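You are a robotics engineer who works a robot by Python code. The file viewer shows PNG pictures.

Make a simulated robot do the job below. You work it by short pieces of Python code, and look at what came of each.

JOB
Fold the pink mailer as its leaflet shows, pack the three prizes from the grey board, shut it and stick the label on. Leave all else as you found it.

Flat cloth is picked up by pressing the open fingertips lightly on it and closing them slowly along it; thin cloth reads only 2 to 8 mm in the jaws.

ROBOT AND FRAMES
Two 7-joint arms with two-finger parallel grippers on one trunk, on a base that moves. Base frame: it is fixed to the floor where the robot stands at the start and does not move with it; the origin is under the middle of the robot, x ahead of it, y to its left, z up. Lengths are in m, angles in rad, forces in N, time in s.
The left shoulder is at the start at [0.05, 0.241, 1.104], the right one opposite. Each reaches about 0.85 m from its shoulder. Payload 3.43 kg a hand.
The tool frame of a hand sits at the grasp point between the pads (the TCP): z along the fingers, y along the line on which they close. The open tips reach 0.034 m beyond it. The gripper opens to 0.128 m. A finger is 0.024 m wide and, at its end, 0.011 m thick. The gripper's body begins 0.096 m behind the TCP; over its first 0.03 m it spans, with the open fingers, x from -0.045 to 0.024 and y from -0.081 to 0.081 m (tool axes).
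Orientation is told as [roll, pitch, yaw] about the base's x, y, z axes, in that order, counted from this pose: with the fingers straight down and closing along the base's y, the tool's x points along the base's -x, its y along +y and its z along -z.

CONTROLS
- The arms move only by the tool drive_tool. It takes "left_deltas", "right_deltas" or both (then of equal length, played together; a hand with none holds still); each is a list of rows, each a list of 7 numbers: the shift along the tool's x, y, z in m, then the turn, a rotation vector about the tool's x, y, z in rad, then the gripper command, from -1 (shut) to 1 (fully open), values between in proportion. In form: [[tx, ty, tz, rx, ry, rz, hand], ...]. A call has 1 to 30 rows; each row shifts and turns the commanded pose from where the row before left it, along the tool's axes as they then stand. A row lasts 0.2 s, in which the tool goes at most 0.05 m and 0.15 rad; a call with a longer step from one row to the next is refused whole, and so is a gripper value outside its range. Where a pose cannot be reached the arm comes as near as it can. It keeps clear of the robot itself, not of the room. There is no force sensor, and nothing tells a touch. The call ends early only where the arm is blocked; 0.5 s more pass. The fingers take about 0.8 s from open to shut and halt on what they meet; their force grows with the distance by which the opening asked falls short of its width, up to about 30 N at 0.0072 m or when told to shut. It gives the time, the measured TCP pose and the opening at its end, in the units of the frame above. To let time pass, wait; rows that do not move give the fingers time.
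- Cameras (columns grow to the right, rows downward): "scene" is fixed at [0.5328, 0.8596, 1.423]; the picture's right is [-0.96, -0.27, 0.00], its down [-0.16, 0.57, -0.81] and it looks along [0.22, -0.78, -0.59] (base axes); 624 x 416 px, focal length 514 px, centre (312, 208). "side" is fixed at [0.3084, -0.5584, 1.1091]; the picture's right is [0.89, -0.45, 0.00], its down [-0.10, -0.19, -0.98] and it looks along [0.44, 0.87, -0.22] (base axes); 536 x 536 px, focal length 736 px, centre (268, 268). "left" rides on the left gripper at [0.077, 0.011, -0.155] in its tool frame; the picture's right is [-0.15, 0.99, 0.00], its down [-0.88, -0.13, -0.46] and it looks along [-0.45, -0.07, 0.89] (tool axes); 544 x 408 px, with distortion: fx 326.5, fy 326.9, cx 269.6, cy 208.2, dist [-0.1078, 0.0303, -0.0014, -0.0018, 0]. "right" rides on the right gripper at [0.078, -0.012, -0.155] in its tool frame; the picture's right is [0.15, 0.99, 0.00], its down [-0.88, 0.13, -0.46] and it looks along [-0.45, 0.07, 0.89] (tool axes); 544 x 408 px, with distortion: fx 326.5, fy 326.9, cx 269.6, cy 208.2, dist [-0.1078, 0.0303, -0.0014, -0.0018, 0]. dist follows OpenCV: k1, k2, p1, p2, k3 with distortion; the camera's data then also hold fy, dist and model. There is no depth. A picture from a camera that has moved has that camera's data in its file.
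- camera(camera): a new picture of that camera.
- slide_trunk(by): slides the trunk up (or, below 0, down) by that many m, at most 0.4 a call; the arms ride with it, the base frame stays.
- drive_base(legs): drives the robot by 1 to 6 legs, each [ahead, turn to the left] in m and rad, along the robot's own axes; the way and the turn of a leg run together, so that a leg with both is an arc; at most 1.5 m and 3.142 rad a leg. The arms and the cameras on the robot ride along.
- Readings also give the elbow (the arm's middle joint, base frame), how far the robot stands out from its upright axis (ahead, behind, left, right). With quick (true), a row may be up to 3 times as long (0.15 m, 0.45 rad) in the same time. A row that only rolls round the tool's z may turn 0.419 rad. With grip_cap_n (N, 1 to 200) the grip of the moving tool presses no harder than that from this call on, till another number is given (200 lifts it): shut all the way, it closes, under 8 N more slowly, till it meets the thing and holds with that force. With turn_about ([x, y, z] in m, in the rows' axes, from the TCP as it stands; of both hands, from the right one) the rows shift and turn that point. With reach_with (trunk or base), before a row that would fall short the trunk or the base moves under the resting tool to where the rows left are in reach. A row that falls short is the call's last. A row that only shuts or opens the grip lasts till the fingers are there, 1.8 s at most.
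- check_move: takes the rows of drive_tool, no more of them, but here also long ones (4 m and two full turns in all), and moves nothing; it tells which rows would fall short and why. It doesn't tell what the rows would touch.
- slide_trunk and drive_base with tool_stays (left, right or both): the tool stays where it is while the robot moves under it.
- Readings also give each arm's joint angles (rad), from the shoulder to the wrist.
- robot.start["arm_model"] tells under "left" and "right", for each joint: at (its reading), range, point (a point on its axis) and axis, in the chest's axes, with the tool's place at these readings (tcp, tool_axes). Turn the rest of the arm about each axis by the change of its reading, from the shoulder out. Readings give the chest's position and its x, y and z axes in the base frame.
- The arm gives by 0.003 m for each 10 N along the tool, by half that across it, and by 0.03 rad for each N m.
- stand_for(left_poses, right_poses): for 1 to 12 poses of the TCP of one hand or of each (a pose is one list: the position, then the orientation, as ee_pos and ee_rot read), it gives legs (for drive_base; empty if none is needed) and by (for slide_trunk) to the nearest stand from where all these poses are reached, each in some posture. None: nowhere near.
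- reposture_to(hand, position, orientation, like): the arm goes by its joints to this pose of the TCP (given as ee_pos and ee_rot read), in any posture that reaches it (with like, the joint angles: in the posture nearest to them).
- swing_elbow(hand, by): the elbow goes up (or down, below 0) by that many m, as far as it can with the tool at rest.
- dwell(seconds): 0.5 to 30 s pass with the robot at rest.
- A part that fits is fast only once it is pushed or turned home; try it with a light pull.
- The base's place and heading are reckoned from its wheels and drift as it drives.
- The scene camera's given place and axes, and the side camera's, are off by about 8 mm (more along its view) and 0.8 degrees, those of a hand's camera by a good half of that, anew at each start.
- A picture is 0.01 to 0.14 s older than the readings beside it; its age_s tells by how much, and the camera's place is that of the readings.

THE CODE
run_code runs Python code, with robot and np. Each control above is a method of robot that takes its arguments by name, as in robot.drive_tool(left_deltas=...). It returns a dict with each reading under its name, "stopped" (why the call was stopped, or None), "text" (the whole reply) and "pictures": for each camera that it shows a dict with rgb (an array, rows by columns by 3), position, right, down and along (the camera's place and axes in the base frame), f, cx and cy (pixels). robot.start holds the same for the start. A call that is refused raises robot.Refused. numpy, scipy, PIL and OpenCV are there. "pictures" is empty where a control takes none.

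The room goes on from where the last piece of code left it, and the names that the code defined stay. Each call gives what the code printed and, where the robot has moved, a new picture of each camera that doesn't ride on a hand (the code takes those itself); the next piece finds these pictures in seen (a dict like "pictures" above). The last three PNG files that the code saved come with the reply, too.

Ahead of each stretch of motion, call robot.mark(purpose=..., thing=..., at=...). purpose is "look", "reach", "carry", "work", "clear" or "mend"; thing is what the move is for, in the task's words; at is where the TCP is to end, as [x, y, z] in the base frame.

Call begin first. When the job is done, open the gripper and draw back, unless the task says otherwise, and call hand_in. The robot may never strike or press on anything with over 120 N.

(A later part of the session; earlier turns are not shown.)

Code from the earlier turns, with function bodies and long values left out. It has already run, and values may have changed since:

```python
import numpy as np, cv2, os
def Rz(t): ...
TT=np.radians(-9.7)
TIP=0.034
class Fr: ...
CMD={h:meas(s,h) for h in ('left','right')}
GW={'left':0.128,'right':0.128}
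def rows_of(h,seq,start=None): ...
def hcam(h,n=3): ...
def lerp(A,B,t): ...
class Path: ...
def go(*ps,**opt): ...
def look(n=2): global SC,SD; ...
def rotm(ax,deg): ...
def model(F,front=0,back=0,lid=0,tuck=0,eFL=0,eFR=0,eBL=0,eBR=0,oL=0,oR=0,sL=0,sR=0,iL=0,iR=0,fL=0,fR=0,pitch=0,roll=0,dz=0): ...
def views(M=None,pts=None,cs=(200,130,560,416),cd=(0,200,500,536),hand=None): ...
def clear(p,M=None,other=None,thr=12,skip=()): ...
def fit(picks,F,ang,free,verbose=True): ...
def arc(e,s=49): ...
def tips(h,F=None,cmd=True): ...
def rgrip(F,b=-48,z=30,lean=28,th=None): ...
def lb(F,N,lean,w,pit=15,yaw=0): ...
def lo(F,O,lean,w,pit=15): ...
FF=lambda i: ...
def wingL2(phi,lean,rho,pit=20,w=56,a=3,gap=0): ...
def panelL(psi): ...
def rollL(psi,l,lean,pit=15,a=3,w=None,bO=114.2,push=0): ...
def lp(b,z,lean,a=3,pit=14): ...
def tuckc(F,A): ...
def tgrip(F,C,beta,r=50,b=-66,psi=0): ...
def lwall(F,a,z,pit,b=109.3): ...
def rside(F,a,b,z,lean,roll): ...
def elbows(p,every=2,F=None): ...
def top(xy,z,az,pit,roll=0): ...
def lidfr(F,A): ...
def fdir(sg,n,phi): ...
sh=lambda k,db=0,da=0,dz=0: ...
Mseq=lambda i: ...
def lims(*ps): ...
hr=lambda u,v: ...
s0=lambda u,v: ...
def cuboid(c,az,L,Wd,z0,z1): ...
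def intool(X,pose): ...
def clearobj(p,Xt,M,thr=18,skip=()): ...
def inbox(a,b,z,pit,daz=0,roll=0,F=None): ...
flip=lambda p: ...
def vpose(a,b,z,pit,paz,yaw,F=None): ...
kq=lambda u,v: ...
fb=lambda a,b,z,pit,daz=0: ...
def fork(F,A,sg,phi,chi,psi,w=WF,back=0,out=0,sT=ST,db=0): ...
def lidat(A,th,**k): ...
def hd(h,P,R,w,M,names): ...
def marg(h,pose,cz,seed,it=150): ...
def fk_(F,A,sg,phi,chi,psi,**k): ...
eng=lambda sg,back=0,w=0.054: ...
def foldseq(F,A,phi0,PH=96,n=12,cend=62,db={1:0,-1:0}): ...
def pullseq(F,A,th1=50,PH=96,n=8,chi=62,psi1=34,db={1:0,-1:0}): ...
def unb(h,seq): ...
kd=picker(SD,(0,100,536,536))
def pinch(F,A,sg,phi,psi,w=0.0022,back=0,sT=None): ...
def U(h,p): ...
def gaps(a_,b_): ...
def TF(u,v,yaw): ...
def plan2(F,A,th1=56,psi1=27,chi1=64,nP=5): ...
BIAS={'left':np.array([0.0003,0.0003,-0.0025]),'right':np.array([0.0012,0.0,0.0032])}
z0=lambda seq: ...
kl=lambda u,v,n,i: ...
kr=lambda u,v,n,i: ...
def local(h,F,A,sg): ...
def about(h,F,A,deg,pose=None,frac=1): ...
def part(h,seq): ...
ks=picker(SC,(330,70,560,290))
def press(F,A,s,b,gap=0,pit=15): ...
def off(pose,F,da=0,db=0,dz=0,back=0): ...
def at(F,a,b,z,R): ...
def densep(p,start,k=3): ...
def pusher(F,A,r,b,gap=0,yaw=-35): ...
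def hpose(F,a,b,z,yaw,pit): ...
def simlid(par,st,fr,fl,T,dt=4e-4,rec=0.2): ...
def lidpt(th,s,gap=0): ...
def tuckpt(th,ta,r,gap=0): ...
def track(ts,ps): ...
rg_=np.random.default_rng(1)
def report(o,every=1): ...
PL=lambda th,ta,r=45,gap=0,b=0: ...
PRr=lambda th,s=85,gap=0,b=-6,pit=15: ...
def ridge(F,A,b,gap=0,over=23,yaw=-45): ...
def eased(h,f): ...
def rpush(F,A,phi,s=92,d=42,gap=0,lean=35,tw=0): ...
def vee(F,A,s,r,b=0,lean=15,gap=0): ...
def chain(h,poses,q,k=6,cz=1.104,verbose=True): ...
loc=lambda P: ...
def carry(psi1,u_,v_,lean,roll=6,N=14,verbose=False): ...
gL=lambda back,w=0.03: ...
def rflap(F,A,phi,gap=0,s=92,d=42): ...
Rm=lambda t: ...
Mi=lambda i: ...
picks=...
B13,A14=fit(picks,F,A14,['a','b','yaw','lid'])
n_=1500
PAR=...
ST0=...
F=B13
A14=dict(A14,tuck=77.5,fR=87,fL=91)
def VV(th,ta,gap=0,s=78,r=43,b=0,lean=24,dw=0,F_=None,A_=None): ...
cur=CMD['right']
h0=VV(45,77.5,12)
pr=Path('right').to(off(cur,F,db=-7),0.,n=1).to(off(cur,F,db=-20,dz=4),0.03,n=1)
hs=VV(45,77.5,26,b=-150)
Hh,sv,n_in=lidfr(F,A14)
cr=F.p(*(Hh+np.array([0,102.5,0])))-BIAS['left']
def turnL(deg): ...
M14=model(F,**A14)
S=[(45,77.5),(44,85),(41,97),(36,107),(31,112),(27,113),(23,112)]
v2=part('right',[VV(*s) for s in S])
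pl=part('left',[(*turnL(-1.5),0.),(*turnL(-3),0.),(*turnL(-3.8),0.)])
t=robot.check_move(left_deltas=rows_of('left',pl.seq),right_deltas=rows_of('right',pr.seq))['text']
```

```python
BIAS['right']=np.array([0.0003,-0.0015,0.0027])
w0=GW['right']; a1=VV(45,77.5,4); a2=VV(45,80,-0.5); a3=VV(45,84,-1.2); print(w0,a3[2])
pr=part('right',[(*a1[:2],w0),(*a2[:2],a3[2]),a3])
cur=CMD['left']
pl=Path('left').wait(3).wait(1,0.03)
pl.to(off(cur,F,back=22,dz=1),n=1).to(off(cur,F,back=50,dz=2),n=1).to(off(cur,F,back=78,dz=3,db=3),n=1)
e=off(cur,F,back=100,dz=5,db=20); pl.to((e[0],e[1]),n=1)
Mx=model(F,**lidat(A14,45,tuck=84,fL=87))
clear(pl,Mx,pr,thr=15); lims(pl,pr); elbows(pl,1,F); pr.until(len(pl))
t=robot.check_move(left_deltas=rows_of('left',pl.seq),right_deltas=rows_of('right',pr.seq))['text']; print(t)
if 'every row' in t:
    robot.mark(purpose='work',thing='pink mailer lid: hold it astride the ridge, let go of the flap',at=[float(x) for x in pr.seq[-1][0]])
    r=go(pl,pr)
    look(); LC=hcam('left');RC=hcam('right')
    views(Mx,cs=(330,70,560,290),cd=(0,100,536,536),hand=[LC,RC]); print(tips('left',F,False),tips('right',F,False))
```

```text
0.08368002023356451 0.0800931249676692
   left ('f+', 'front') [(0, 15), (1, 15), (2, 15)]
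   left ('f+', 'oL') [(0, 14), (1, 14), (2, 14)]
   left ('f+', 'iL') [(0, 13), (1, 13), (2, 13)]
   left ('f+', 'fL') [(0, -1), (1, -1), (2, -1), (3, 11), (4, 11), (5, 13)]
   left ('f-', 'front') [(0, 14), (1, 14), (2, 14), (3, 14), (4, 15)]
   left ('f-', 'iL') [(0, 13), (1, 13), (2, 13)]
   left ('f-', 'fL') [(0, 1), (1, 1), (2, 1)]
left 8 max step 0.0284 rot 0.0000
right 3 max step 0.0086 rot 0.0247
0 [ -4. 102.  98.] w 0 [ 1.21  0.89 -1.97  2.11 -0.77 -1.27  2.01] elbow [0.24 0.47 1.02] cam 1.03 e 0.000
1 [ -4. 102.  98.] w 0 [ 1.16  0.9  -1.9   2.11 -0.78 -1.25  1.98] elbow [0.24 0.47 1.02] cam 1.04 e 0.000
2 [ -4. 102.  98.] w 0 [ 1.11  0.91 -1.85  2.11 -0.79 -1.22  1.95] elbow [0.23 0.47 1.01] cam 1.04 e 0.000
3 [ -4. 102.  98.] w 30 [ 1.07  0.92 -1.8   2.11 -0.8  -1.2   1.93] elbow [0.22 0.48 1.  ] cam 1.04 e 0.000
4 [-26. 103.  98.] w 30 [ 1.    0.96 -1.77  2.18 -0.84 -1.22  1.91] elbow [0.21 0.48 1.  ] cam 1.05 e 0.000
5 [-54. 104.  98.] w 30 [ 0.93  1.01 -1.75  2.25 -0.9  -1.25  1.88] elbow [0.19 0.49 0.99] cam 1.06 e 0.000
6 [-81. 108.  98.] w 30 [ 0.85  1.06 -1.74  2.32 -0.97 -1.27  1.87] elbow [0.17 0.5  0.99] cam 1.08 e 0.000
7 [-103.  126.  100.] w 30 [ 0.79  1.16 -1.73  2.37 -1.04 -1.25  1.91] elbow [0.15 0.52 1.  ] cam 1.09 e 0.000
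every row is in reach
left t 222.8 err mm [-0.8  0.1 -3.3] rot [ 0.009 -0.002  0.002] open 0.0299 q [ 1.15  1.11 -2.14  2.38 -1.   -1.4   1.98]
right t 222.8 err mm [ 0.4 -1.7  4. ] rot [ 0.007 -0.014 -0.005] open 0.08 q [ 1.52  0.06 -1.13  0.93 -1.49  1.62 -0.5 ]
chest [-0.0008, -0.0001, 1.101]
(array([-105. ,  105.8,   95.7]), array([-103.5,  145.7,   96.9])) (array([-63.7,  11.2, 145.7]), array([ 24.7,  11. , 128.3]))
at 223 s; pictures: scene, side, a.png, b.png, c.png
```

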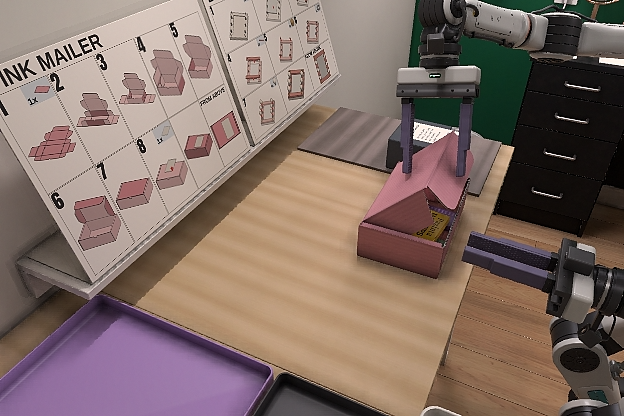

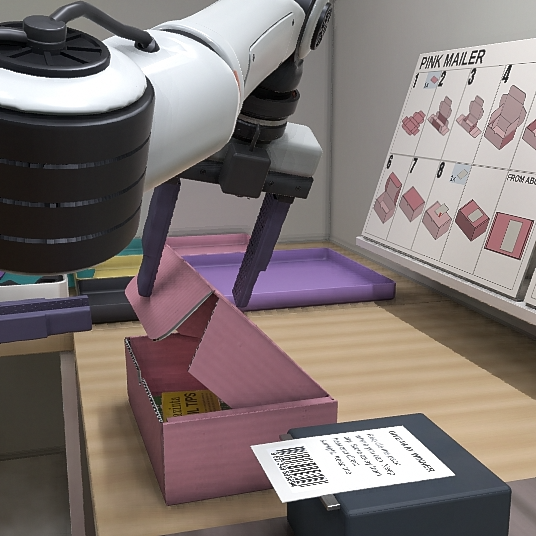

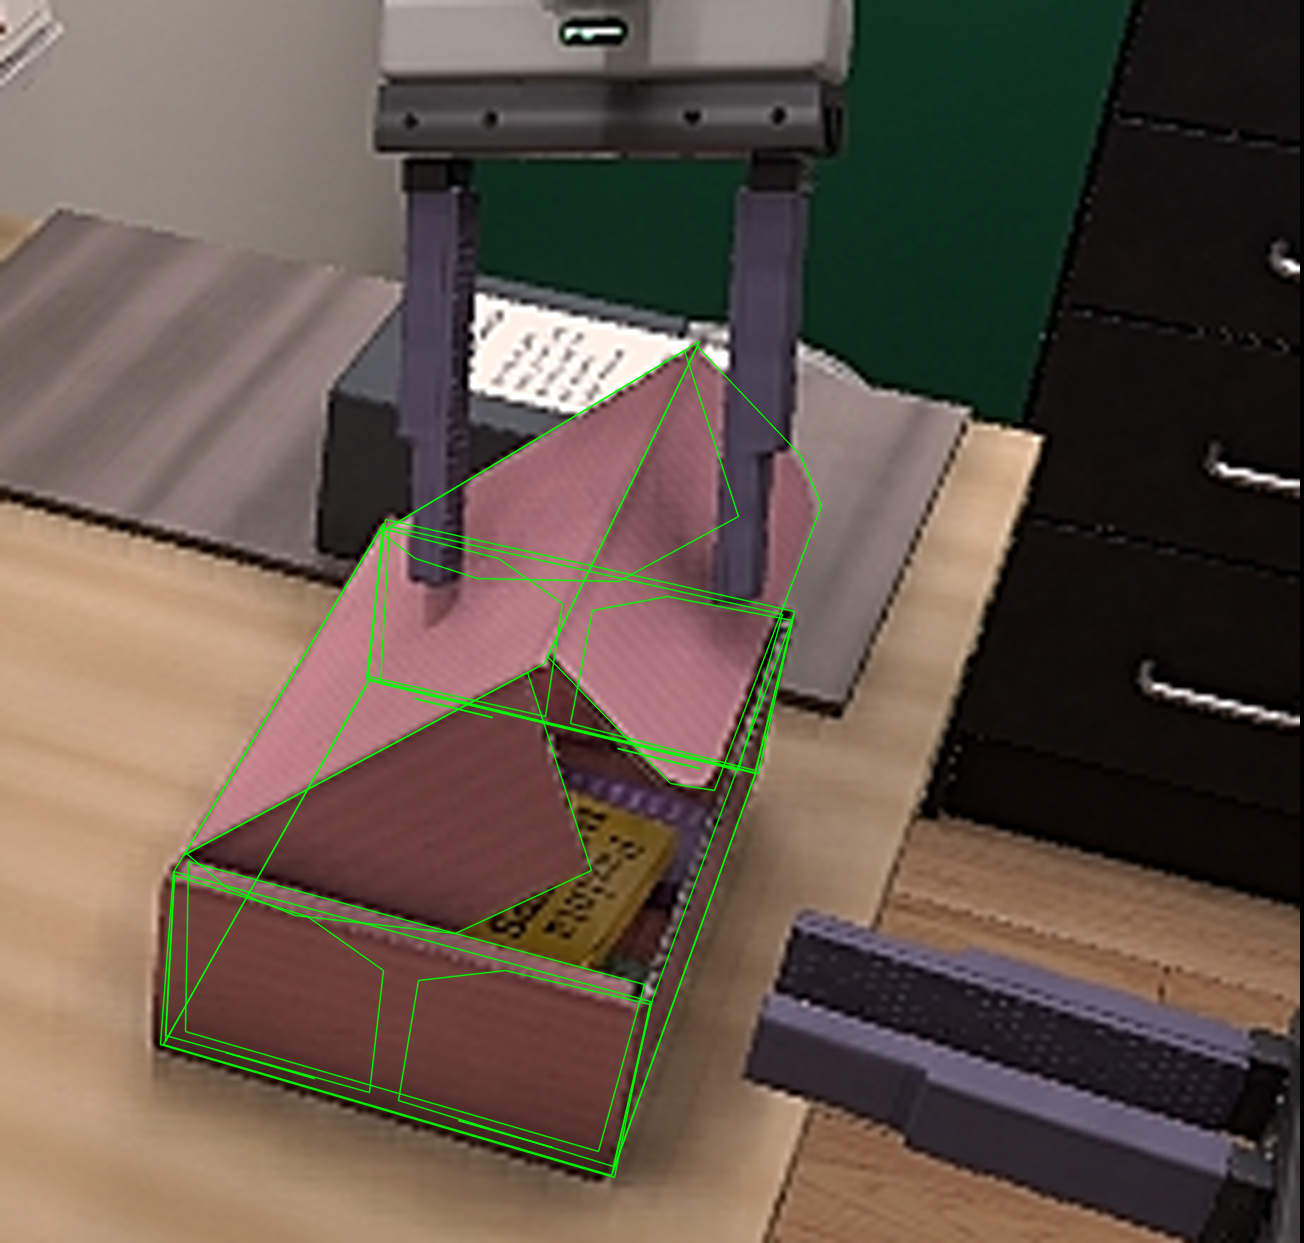

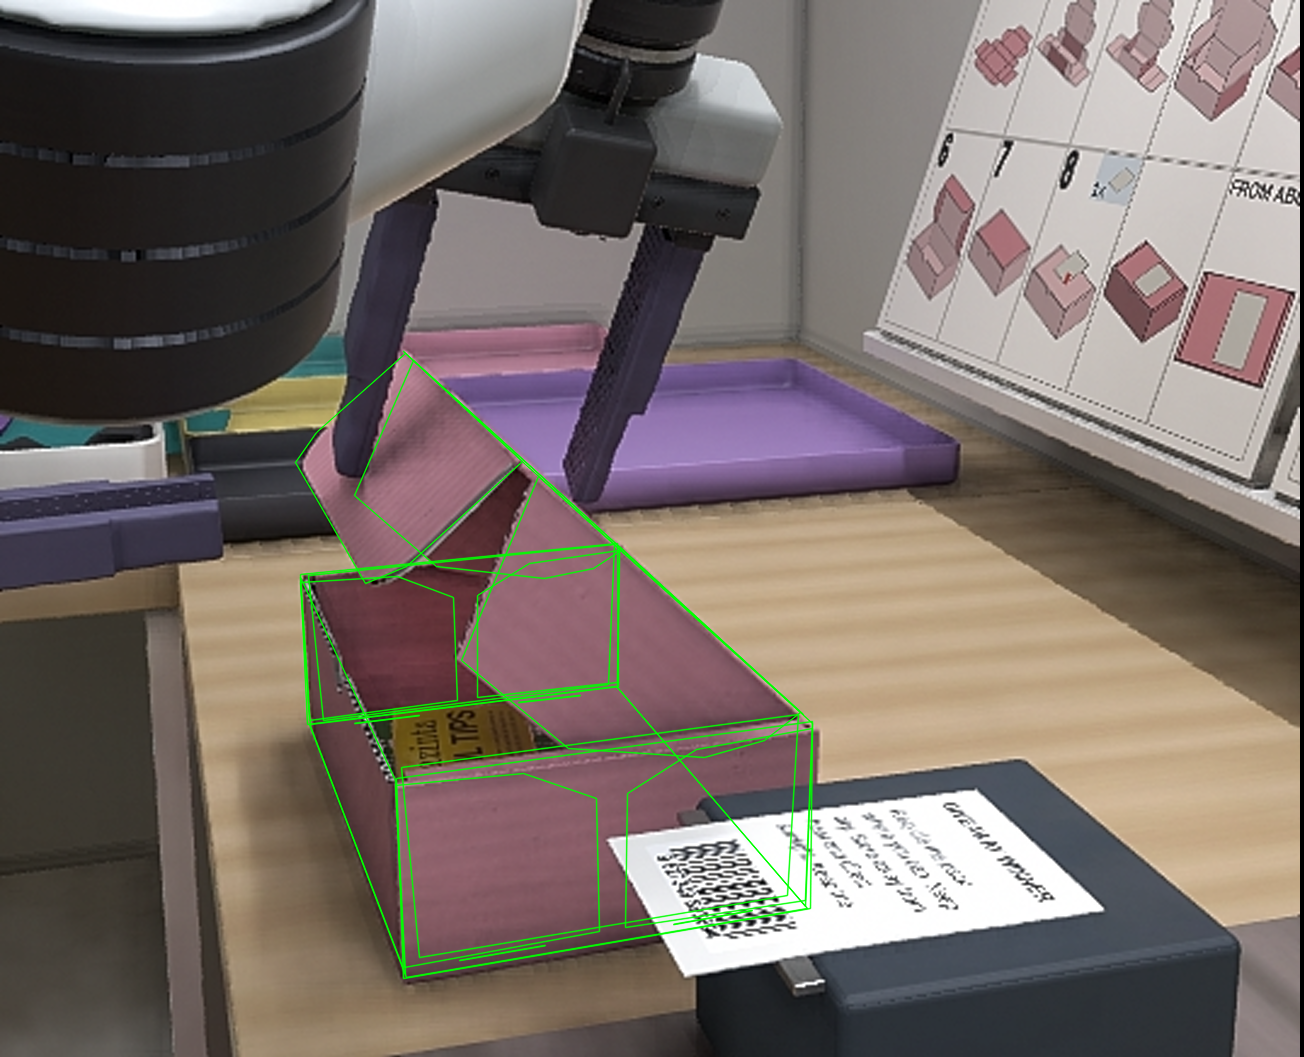

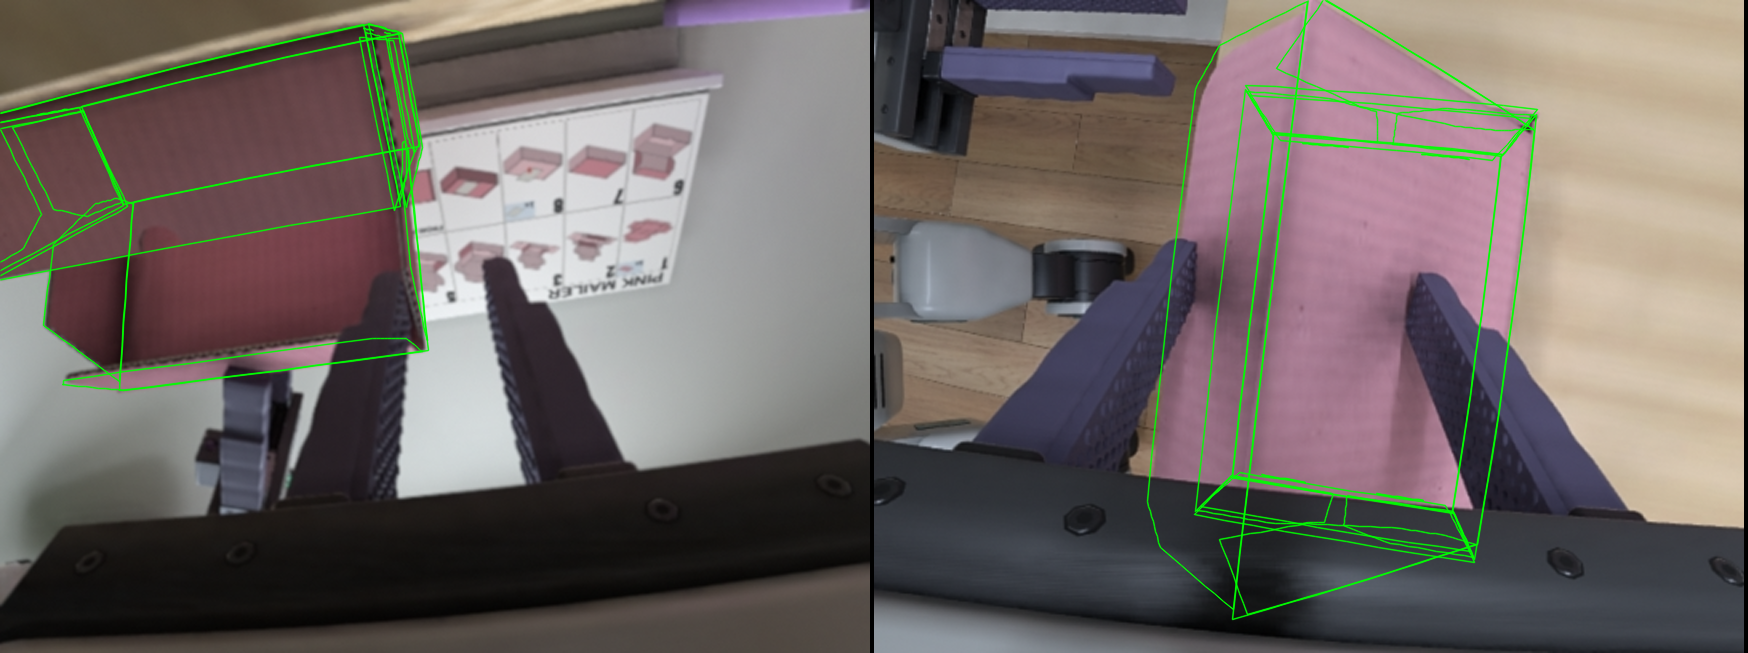

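```python
from scipy.optimize import brentq
BIAS['right']=np.array([0.0003,-0.0015,0.0033])
w0=GW['right']; seq=[]
for i,th in enumerate((43.7,42,40,37.5,35,32.5)):
    w=w0-0.0032*(i+1); ta=brentq(lambda k:VV(th,k)[2]-w,80,130); seq.append(VV(th,ta,-1.2)); print(th,round(ta,1))
pr=part('right',seq); lims(pr)
t=robot.check_move(right_deltas=rows_of('right',pr.seq))['text']; print(t)
if 'every row' in t:
    robot.mark(purpose='work',thing='pink mailer lid: close it with the tuck bent in',at=[float(x) for x in pr.seq[-1][0]])
    r=go(pr)
    look(); LC=hcam('left');RC=hcam('right')
    A15=lidat(A14,th,tuck=ta,fL=87.5,fR=87.5)
    views(model(F,**A15),cs=(330,70,560,290),cd=(0,100,536,536),hand=[LC,RC]); print(tips('right',F,False))
```

```text
43.7 89.5
42 94.7
40 99.7
37.5 104.5
35 109.2
32.5 113.8
right 6 max step 0.0058 rot 0.0687
every row is in reach
left t 224.6 err mm [-3.1 -0.3 -4.7] rot [ 0.009 -0.005  0.002] open 0.0299 q [ 1.15  1.1  -2.14  2.38 -1.01 -1.4   1.99]
right t 224.6 err mm [ 0.7 -1.4  2.8] rot [-0.001 -0.02  -0.005] open 0.0601 q [ 1.46  0.22 -1.25  1.46 -1.79  1.4  -0.27]
chest [-0.0009, -0.0, 1.1011]
(array([-56.9,  11.4, 102.3]), array([ 12.8,  11. , 115.6]))
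at 225 s; pictures: scene, side, a.png, b.png, c.png
```

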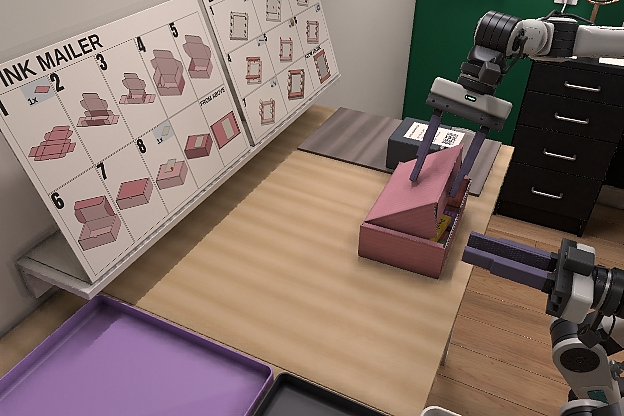

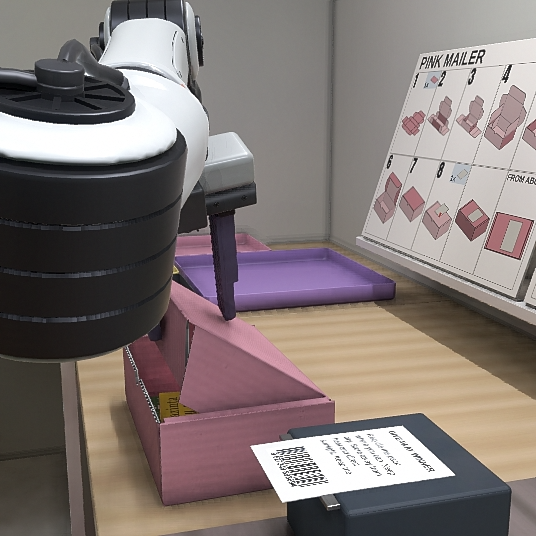

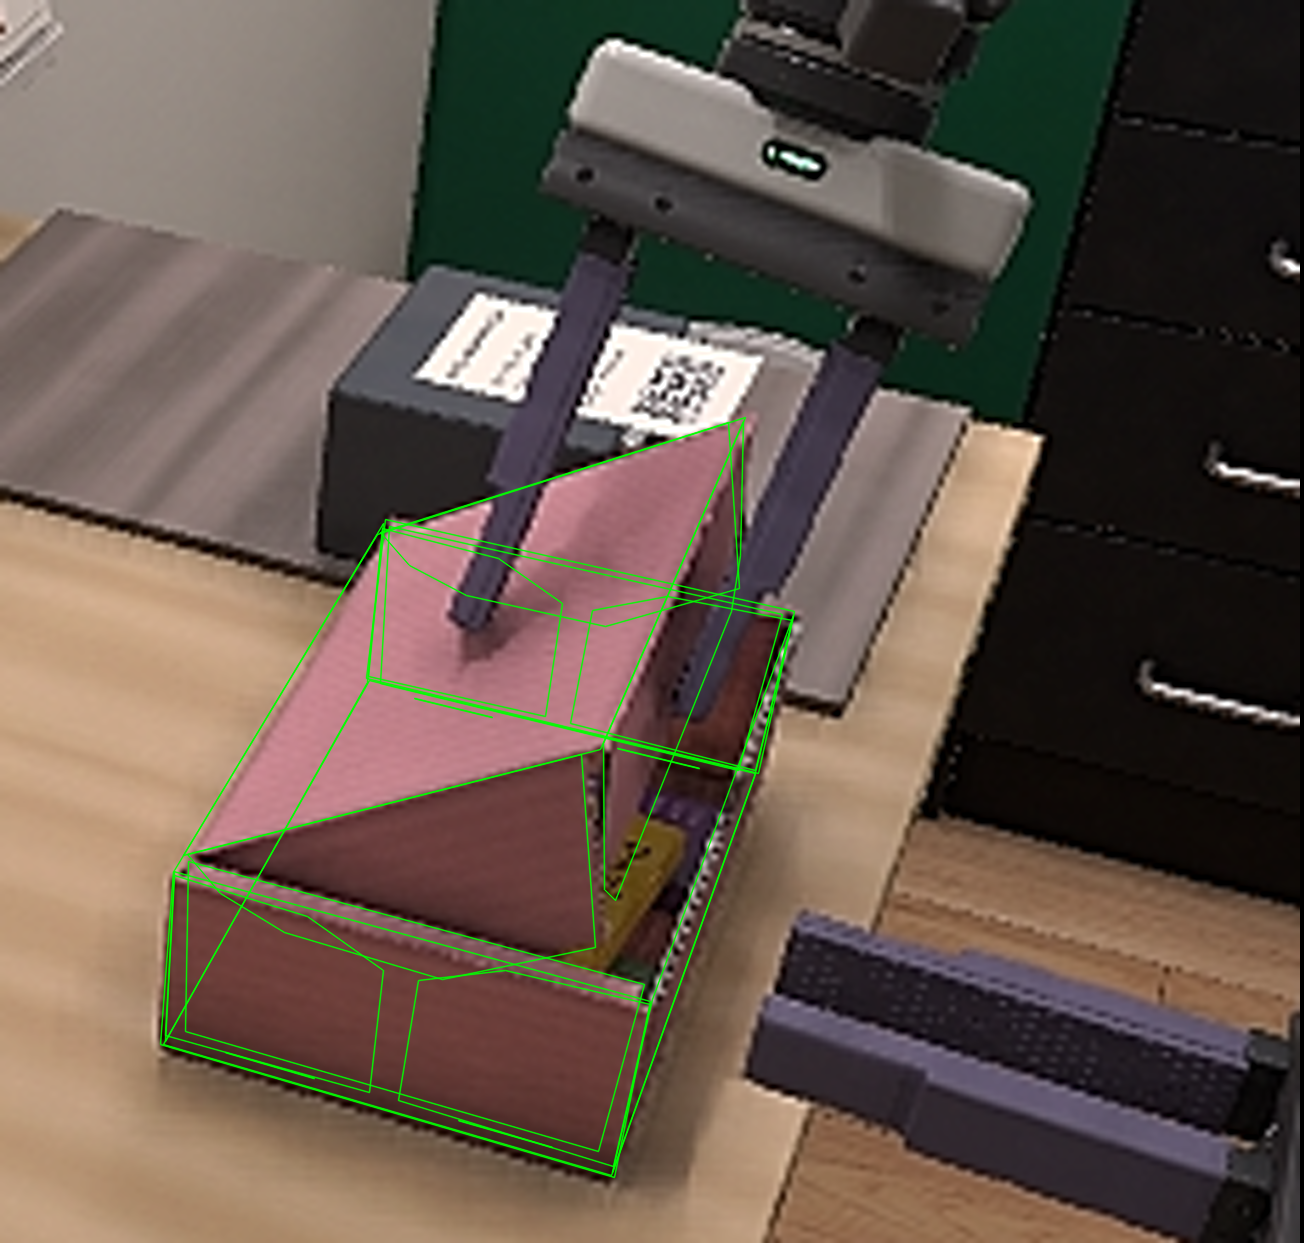

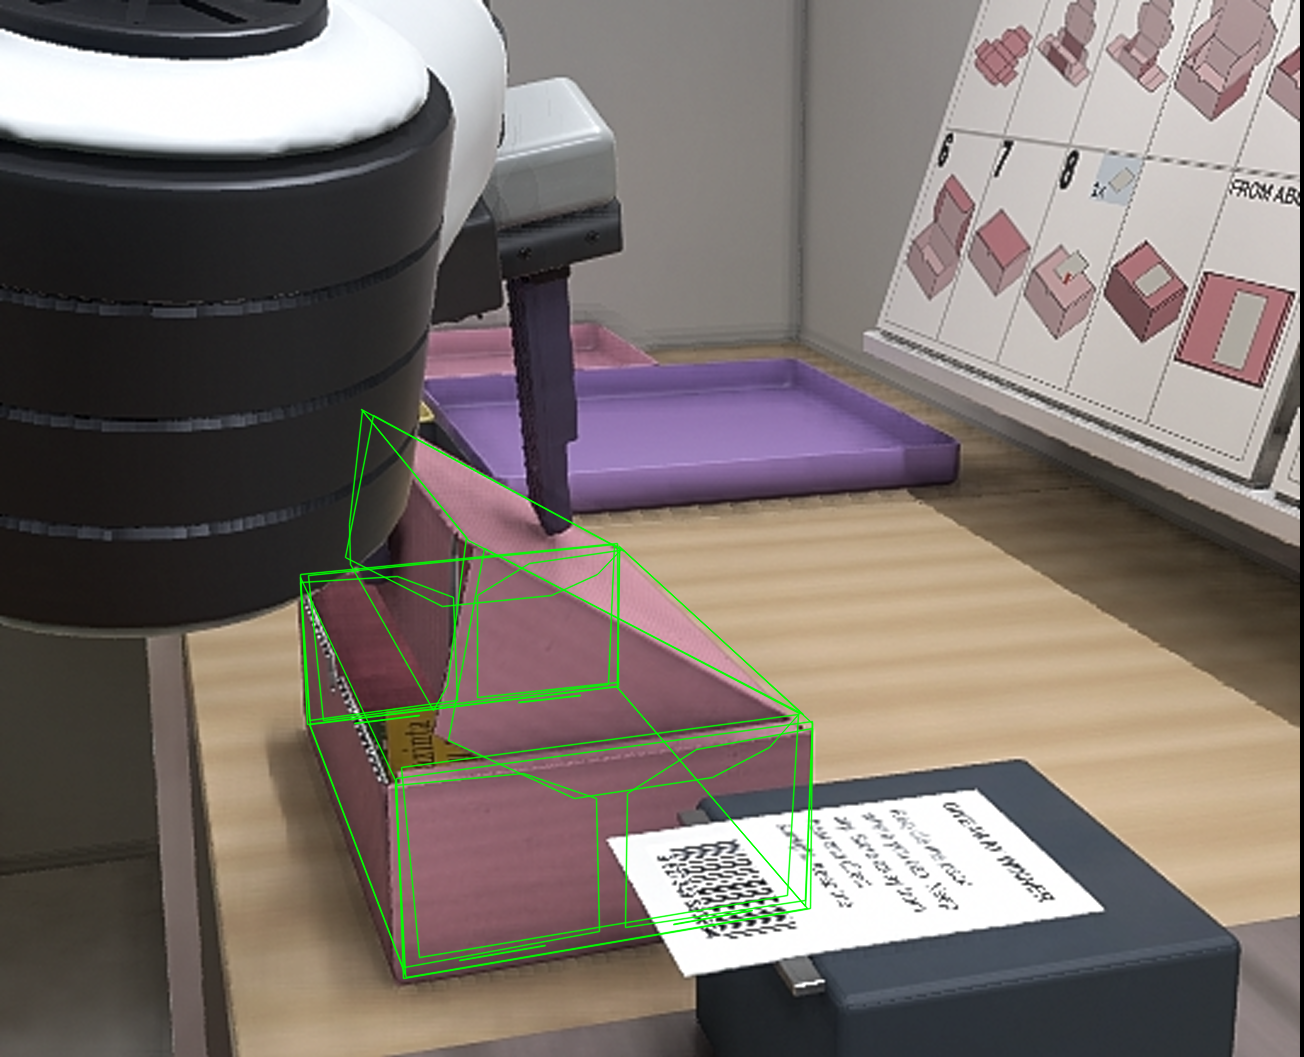

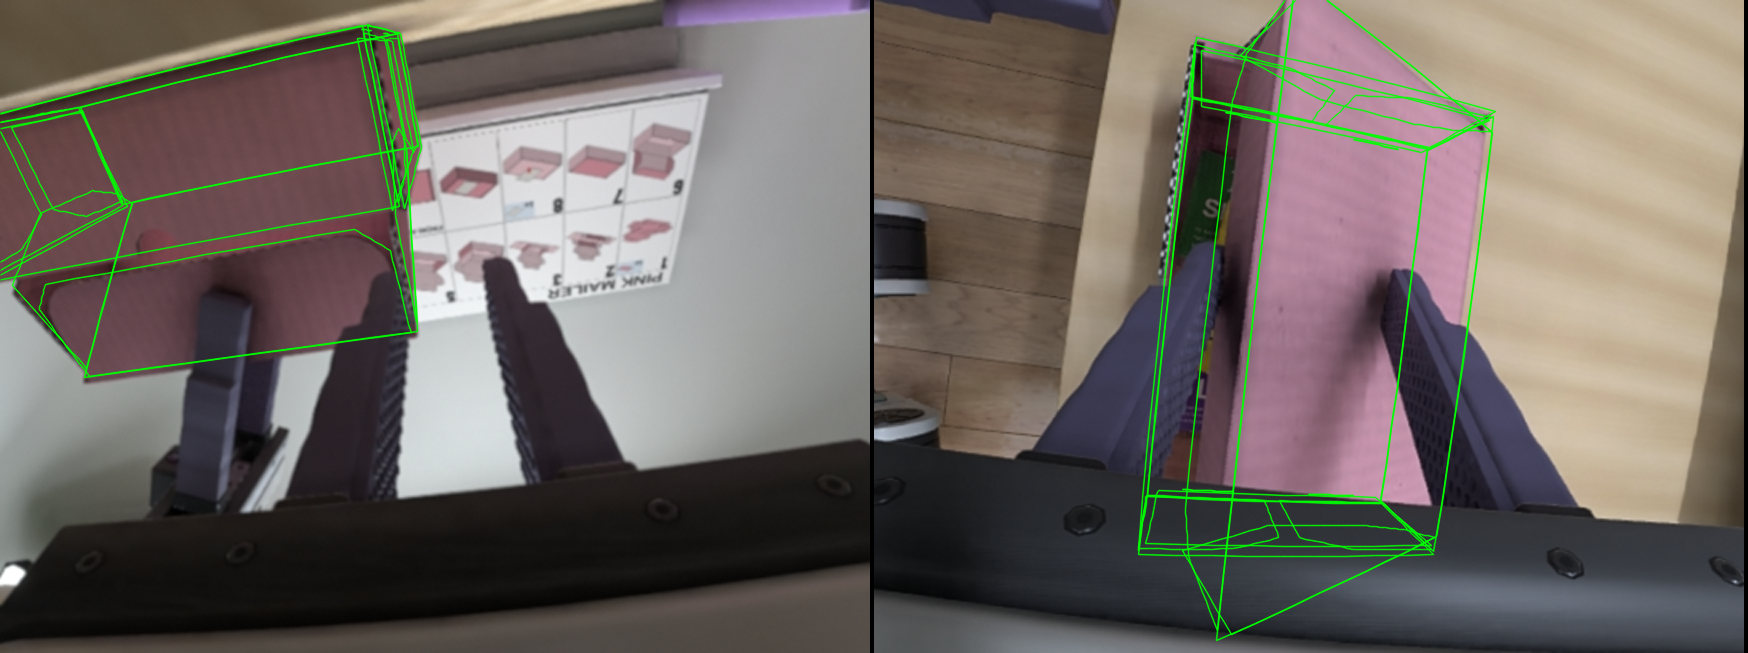

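```python
w0=GW['right']; ta=113.8
pr=part('right',[(*VV(th,ta,-1.2)[:2],w0) for th in (30,27,24.3,22.3)]); lims(pr)
A15=lidat(A14,22.3,tuck=ta,fL=87.5,fR=87.5); F2=Fr(F.p(-2,0,0),F.th)
print(hd('right',pr.seq[-1][0]+BIAS['right'],pr.seq[-1][1],w0,model(F2,**A15),['front']))
t=robot.check_move(right_deltas=rows_of('right',pr.seq))['text']; print(t)
if 'every row' in t:
    r=go(pr)
    look(); LC=hcam('left');RC=hcam('right')
    views(model(F2,**A15),cs=(330,70,560,290),cd=(0,100,536,536),hand=[LC,RC]); print(tips('right',F2,False))
```

```text
right 4 max step 0.0065 rot 0.0524
{'front': 12}
every row is in reach
left t 226.6 err mm [-3.1 -0.4 -4.7] rot [ 0.009 -0.004  0.005] open 0.0299 q [ 1.15  1.1  -2.14  2.38 -1.01 -1.4   1.99]
right t 226.6 err mm [ 2.4 -1.1  2.4] rot [ 0.001 -0.021  0.002] open 0.0605 q [ 1.43  0.27 -1.33  1.66 -2.    1.32 -0.14]
chest [-0.0008, -0.0, 1.1011]
(array([-57.3,  11.8,  78.2]), array([  8.8,  11.8, 103.7]))
at 227 s; pictures: scene, side, a.png, b.png, c.png
```

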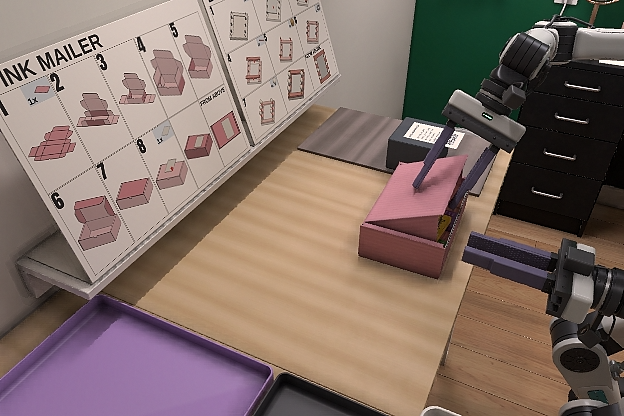

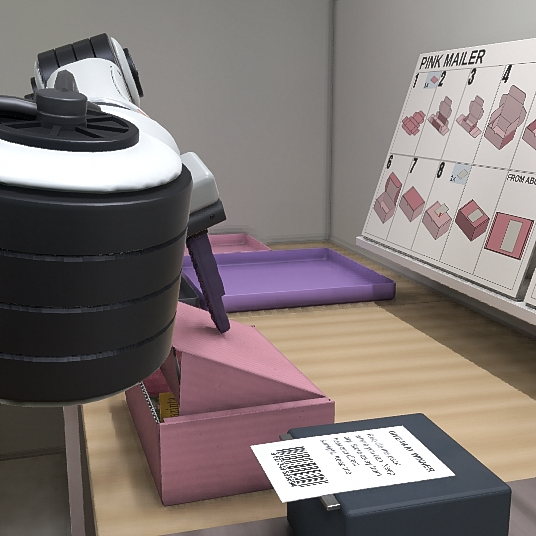

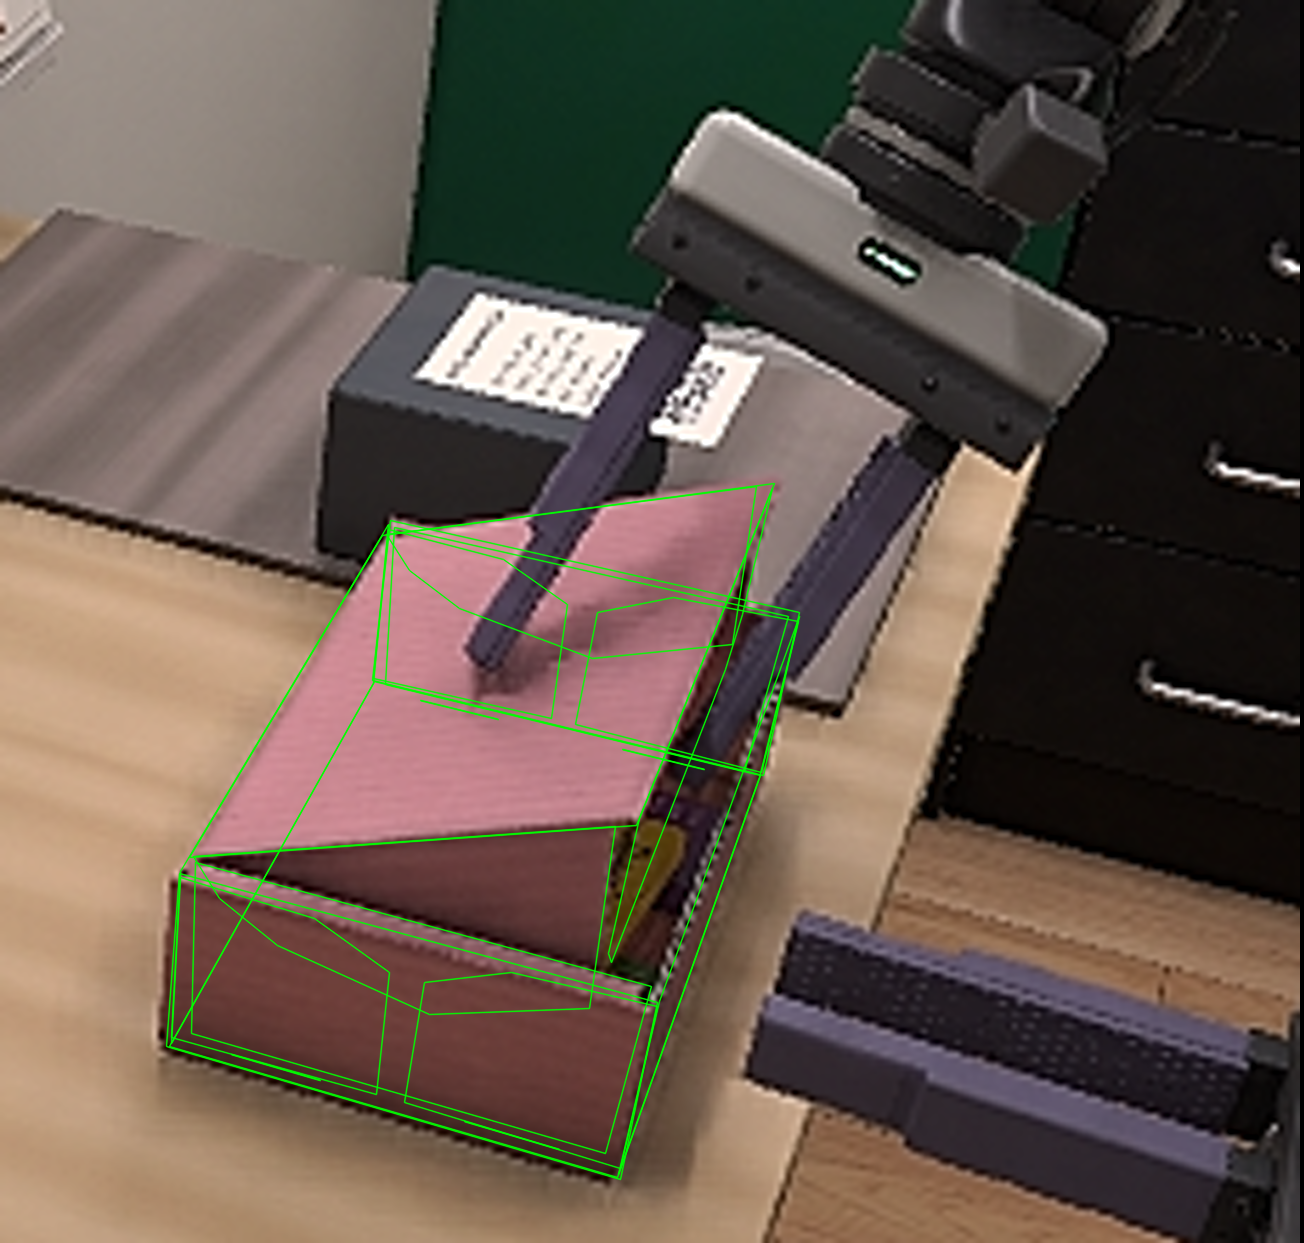

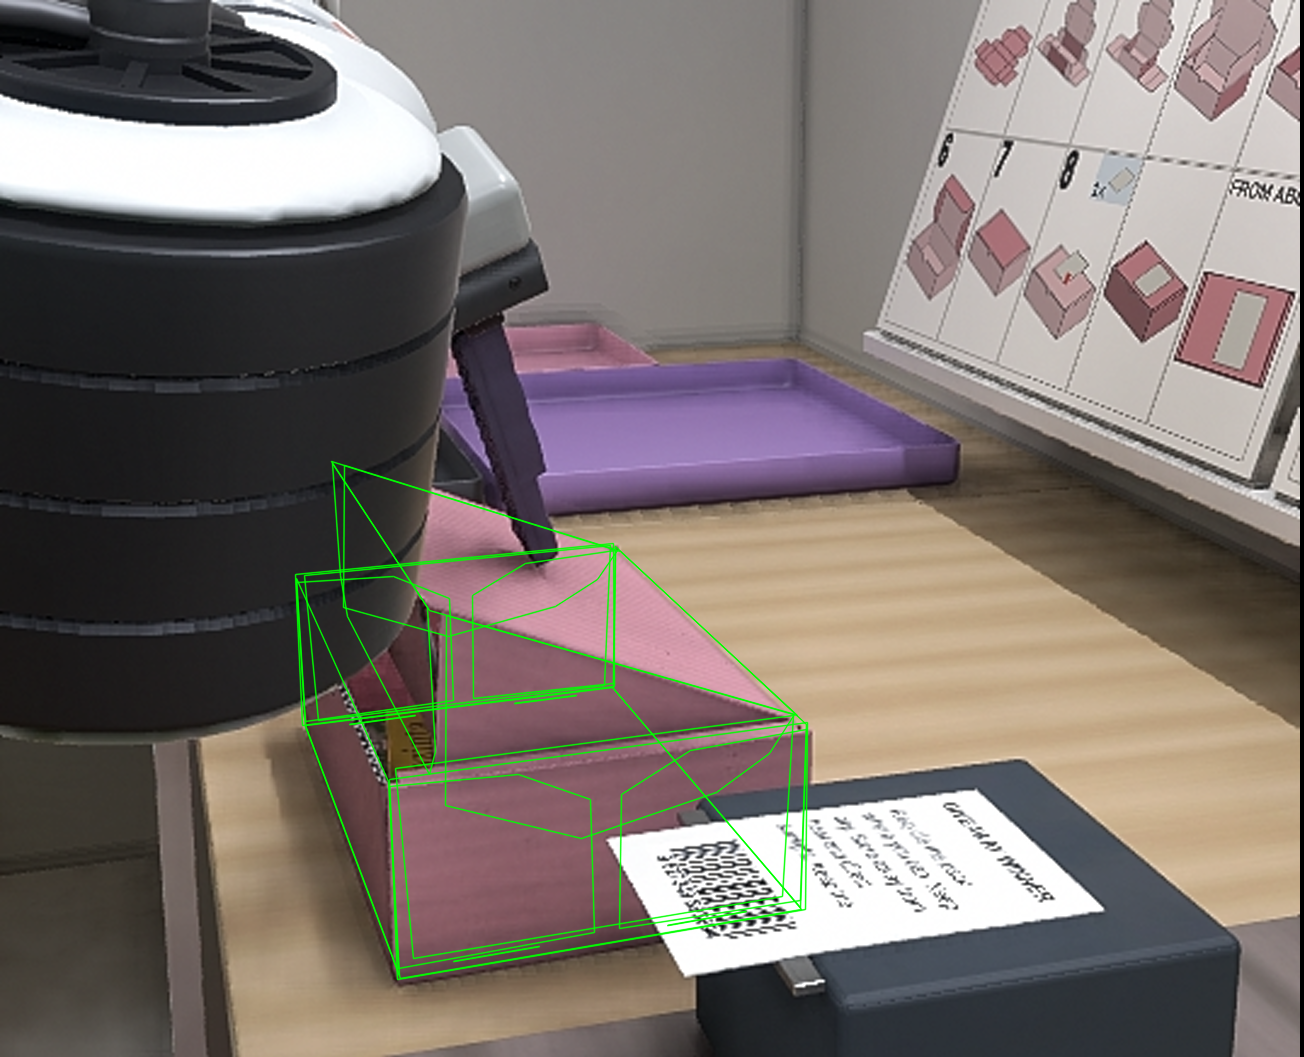

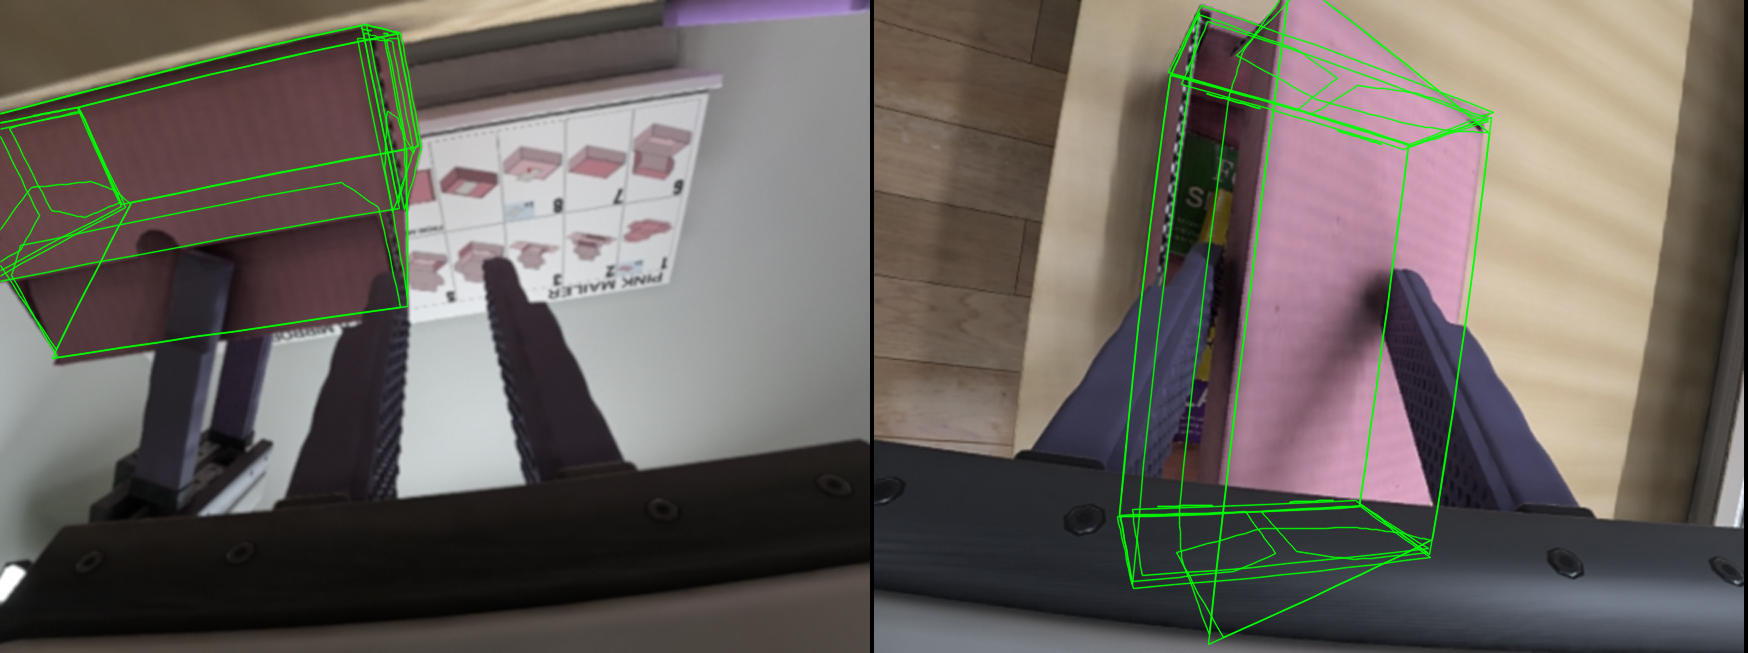

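```python
def two(p1,p2,b=0,lean=24,F_=None):
    p1=np.array([p1[0],0,p1[1]],float); p2=np.array([p2[0],0,p2[1]],float); w=np.linalg.norm(p1-p2); u=(p1-p2)/w
    d0=np.array([u[2],0,-u[0]]); l=np.radians(lean); d=np.cos(l)*d0+np.sin(l)*np.array([0,1,0]); xt=-np.sin(l)*d0+np.cos(l)*np.array([0,1,0])
    P,R=(F_ or F).tip(*((p1+p2)/2+np.array([0,b,0])+12*xt),d,np.cross(d,xt)); return (P-BIAS['right'],R,w/1000)
def p1of(th,s=78): Hh,sv,n=lidfr(F,lidat(A14,th)); p=Hh+s*sv+0.1*n; return p[[0,2]]
seq=[]
for th,w,tilt in ((22,66.5,14.5),(21,72,9),(19,77,4),(16,81,0),(12,81,-2),(8,81,-3),(4.5,81,-3),(1.5,81,-3),(-0.7,81,-3)):
    p1=p1of(th); p2=p1-w*np.array([np.cos(np.radians(tilt)),np.sin(np.radians(tilt))]); s=two(p1,p2); seq.append((*s[:2],w/1000))
    tau=th+np.degrees(np.arccos((73-139.5*np.cos(np.radians(th))+70.5)/64))
    print(th,np.round(p2),hd('right',s[0]+BIAS['right'],s[1],s[2],model(F2,**lidat(A14,th,tuck=tau)),['front','tuck','lid']))
pr=part('right',seq); lims(pr); print(gaps([(*CMD['left'],GW['left'])]*len(pr),pr.seq))
t=robot.check_move(right_deltas=rows_of('right',pr.seq))['text']; print(t)
if 'every row' in t:
    robot.mark(purpose='work',thing='pink mailer lid: press it shut',at=[float(x) for x in pr.seq[-1][0]])
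    r=go(pr)
    look(); LC=hcam('left');RC=hcam('right')
    A15=lidat(A14,0,tuck=87,fL=88,fR=88)
    views(model(F2,**A15),cs=(330,70,560,290),cd=(0,100,536,536),hand=[LC,RC]); print(tips('right',F2,False))
```

```text
22 [-64.  80.] {'front': 10, 'tuck': -1, 'lid': 0}
21 [-71.  84.] {'front': 15, 'tuck': 3, 'lid': 0}
19 [-78.  88.] {'front': 19, 'tuck': 11, 'lid': -1}
16 [-83.  89.] {'front': 22, 'tuck': 16, 'lid': -1}
12 [-84.  87.] {'front': 20, 'tuck': 16, 'lid': -1}
8 [-85.  83.] {'front': 17, 'tuck': 16, 'lid': -1}
4.5 [-86.  78.] {'front': 14, 'tuck': 16, 'lid': -1}
1.5 [-86.  74.] {'front': 12, 'tuck': 16, 'lid': -1}
-0.7 [-86.  71.] {'front': 11, 'tuck': 17, 'lid': -1}
right 9 max step 0.0048 rot 0.0960
[84, 82, 80, 79, 79, 79, 79, 79, 79]
every row is in reach
left t 228.6 err mm [-2.1 -1.4 -2.4] rot [ 0.009 -0.005  0.002] open 0.0299 q [ 1.15  1.1  -2.14  2.38 -1.01 -1.4   1.99]
right t 228.6 err mm [ 2.4 -0.5  9.3] rot [-0.001 -0.027 -0.004] open 0.0808 q [ 1.4   0.19 -1.23  1.33 -1.65  1.43 -0.33]
chest [-0.0016, -0.0003, 1.1015]
(array([-86. ,  12.5,  80.9]), array([ 4.9, 12.1, 78.6]))
at 229 s; pictures: scene, side, a.png, b.png, c.png
```

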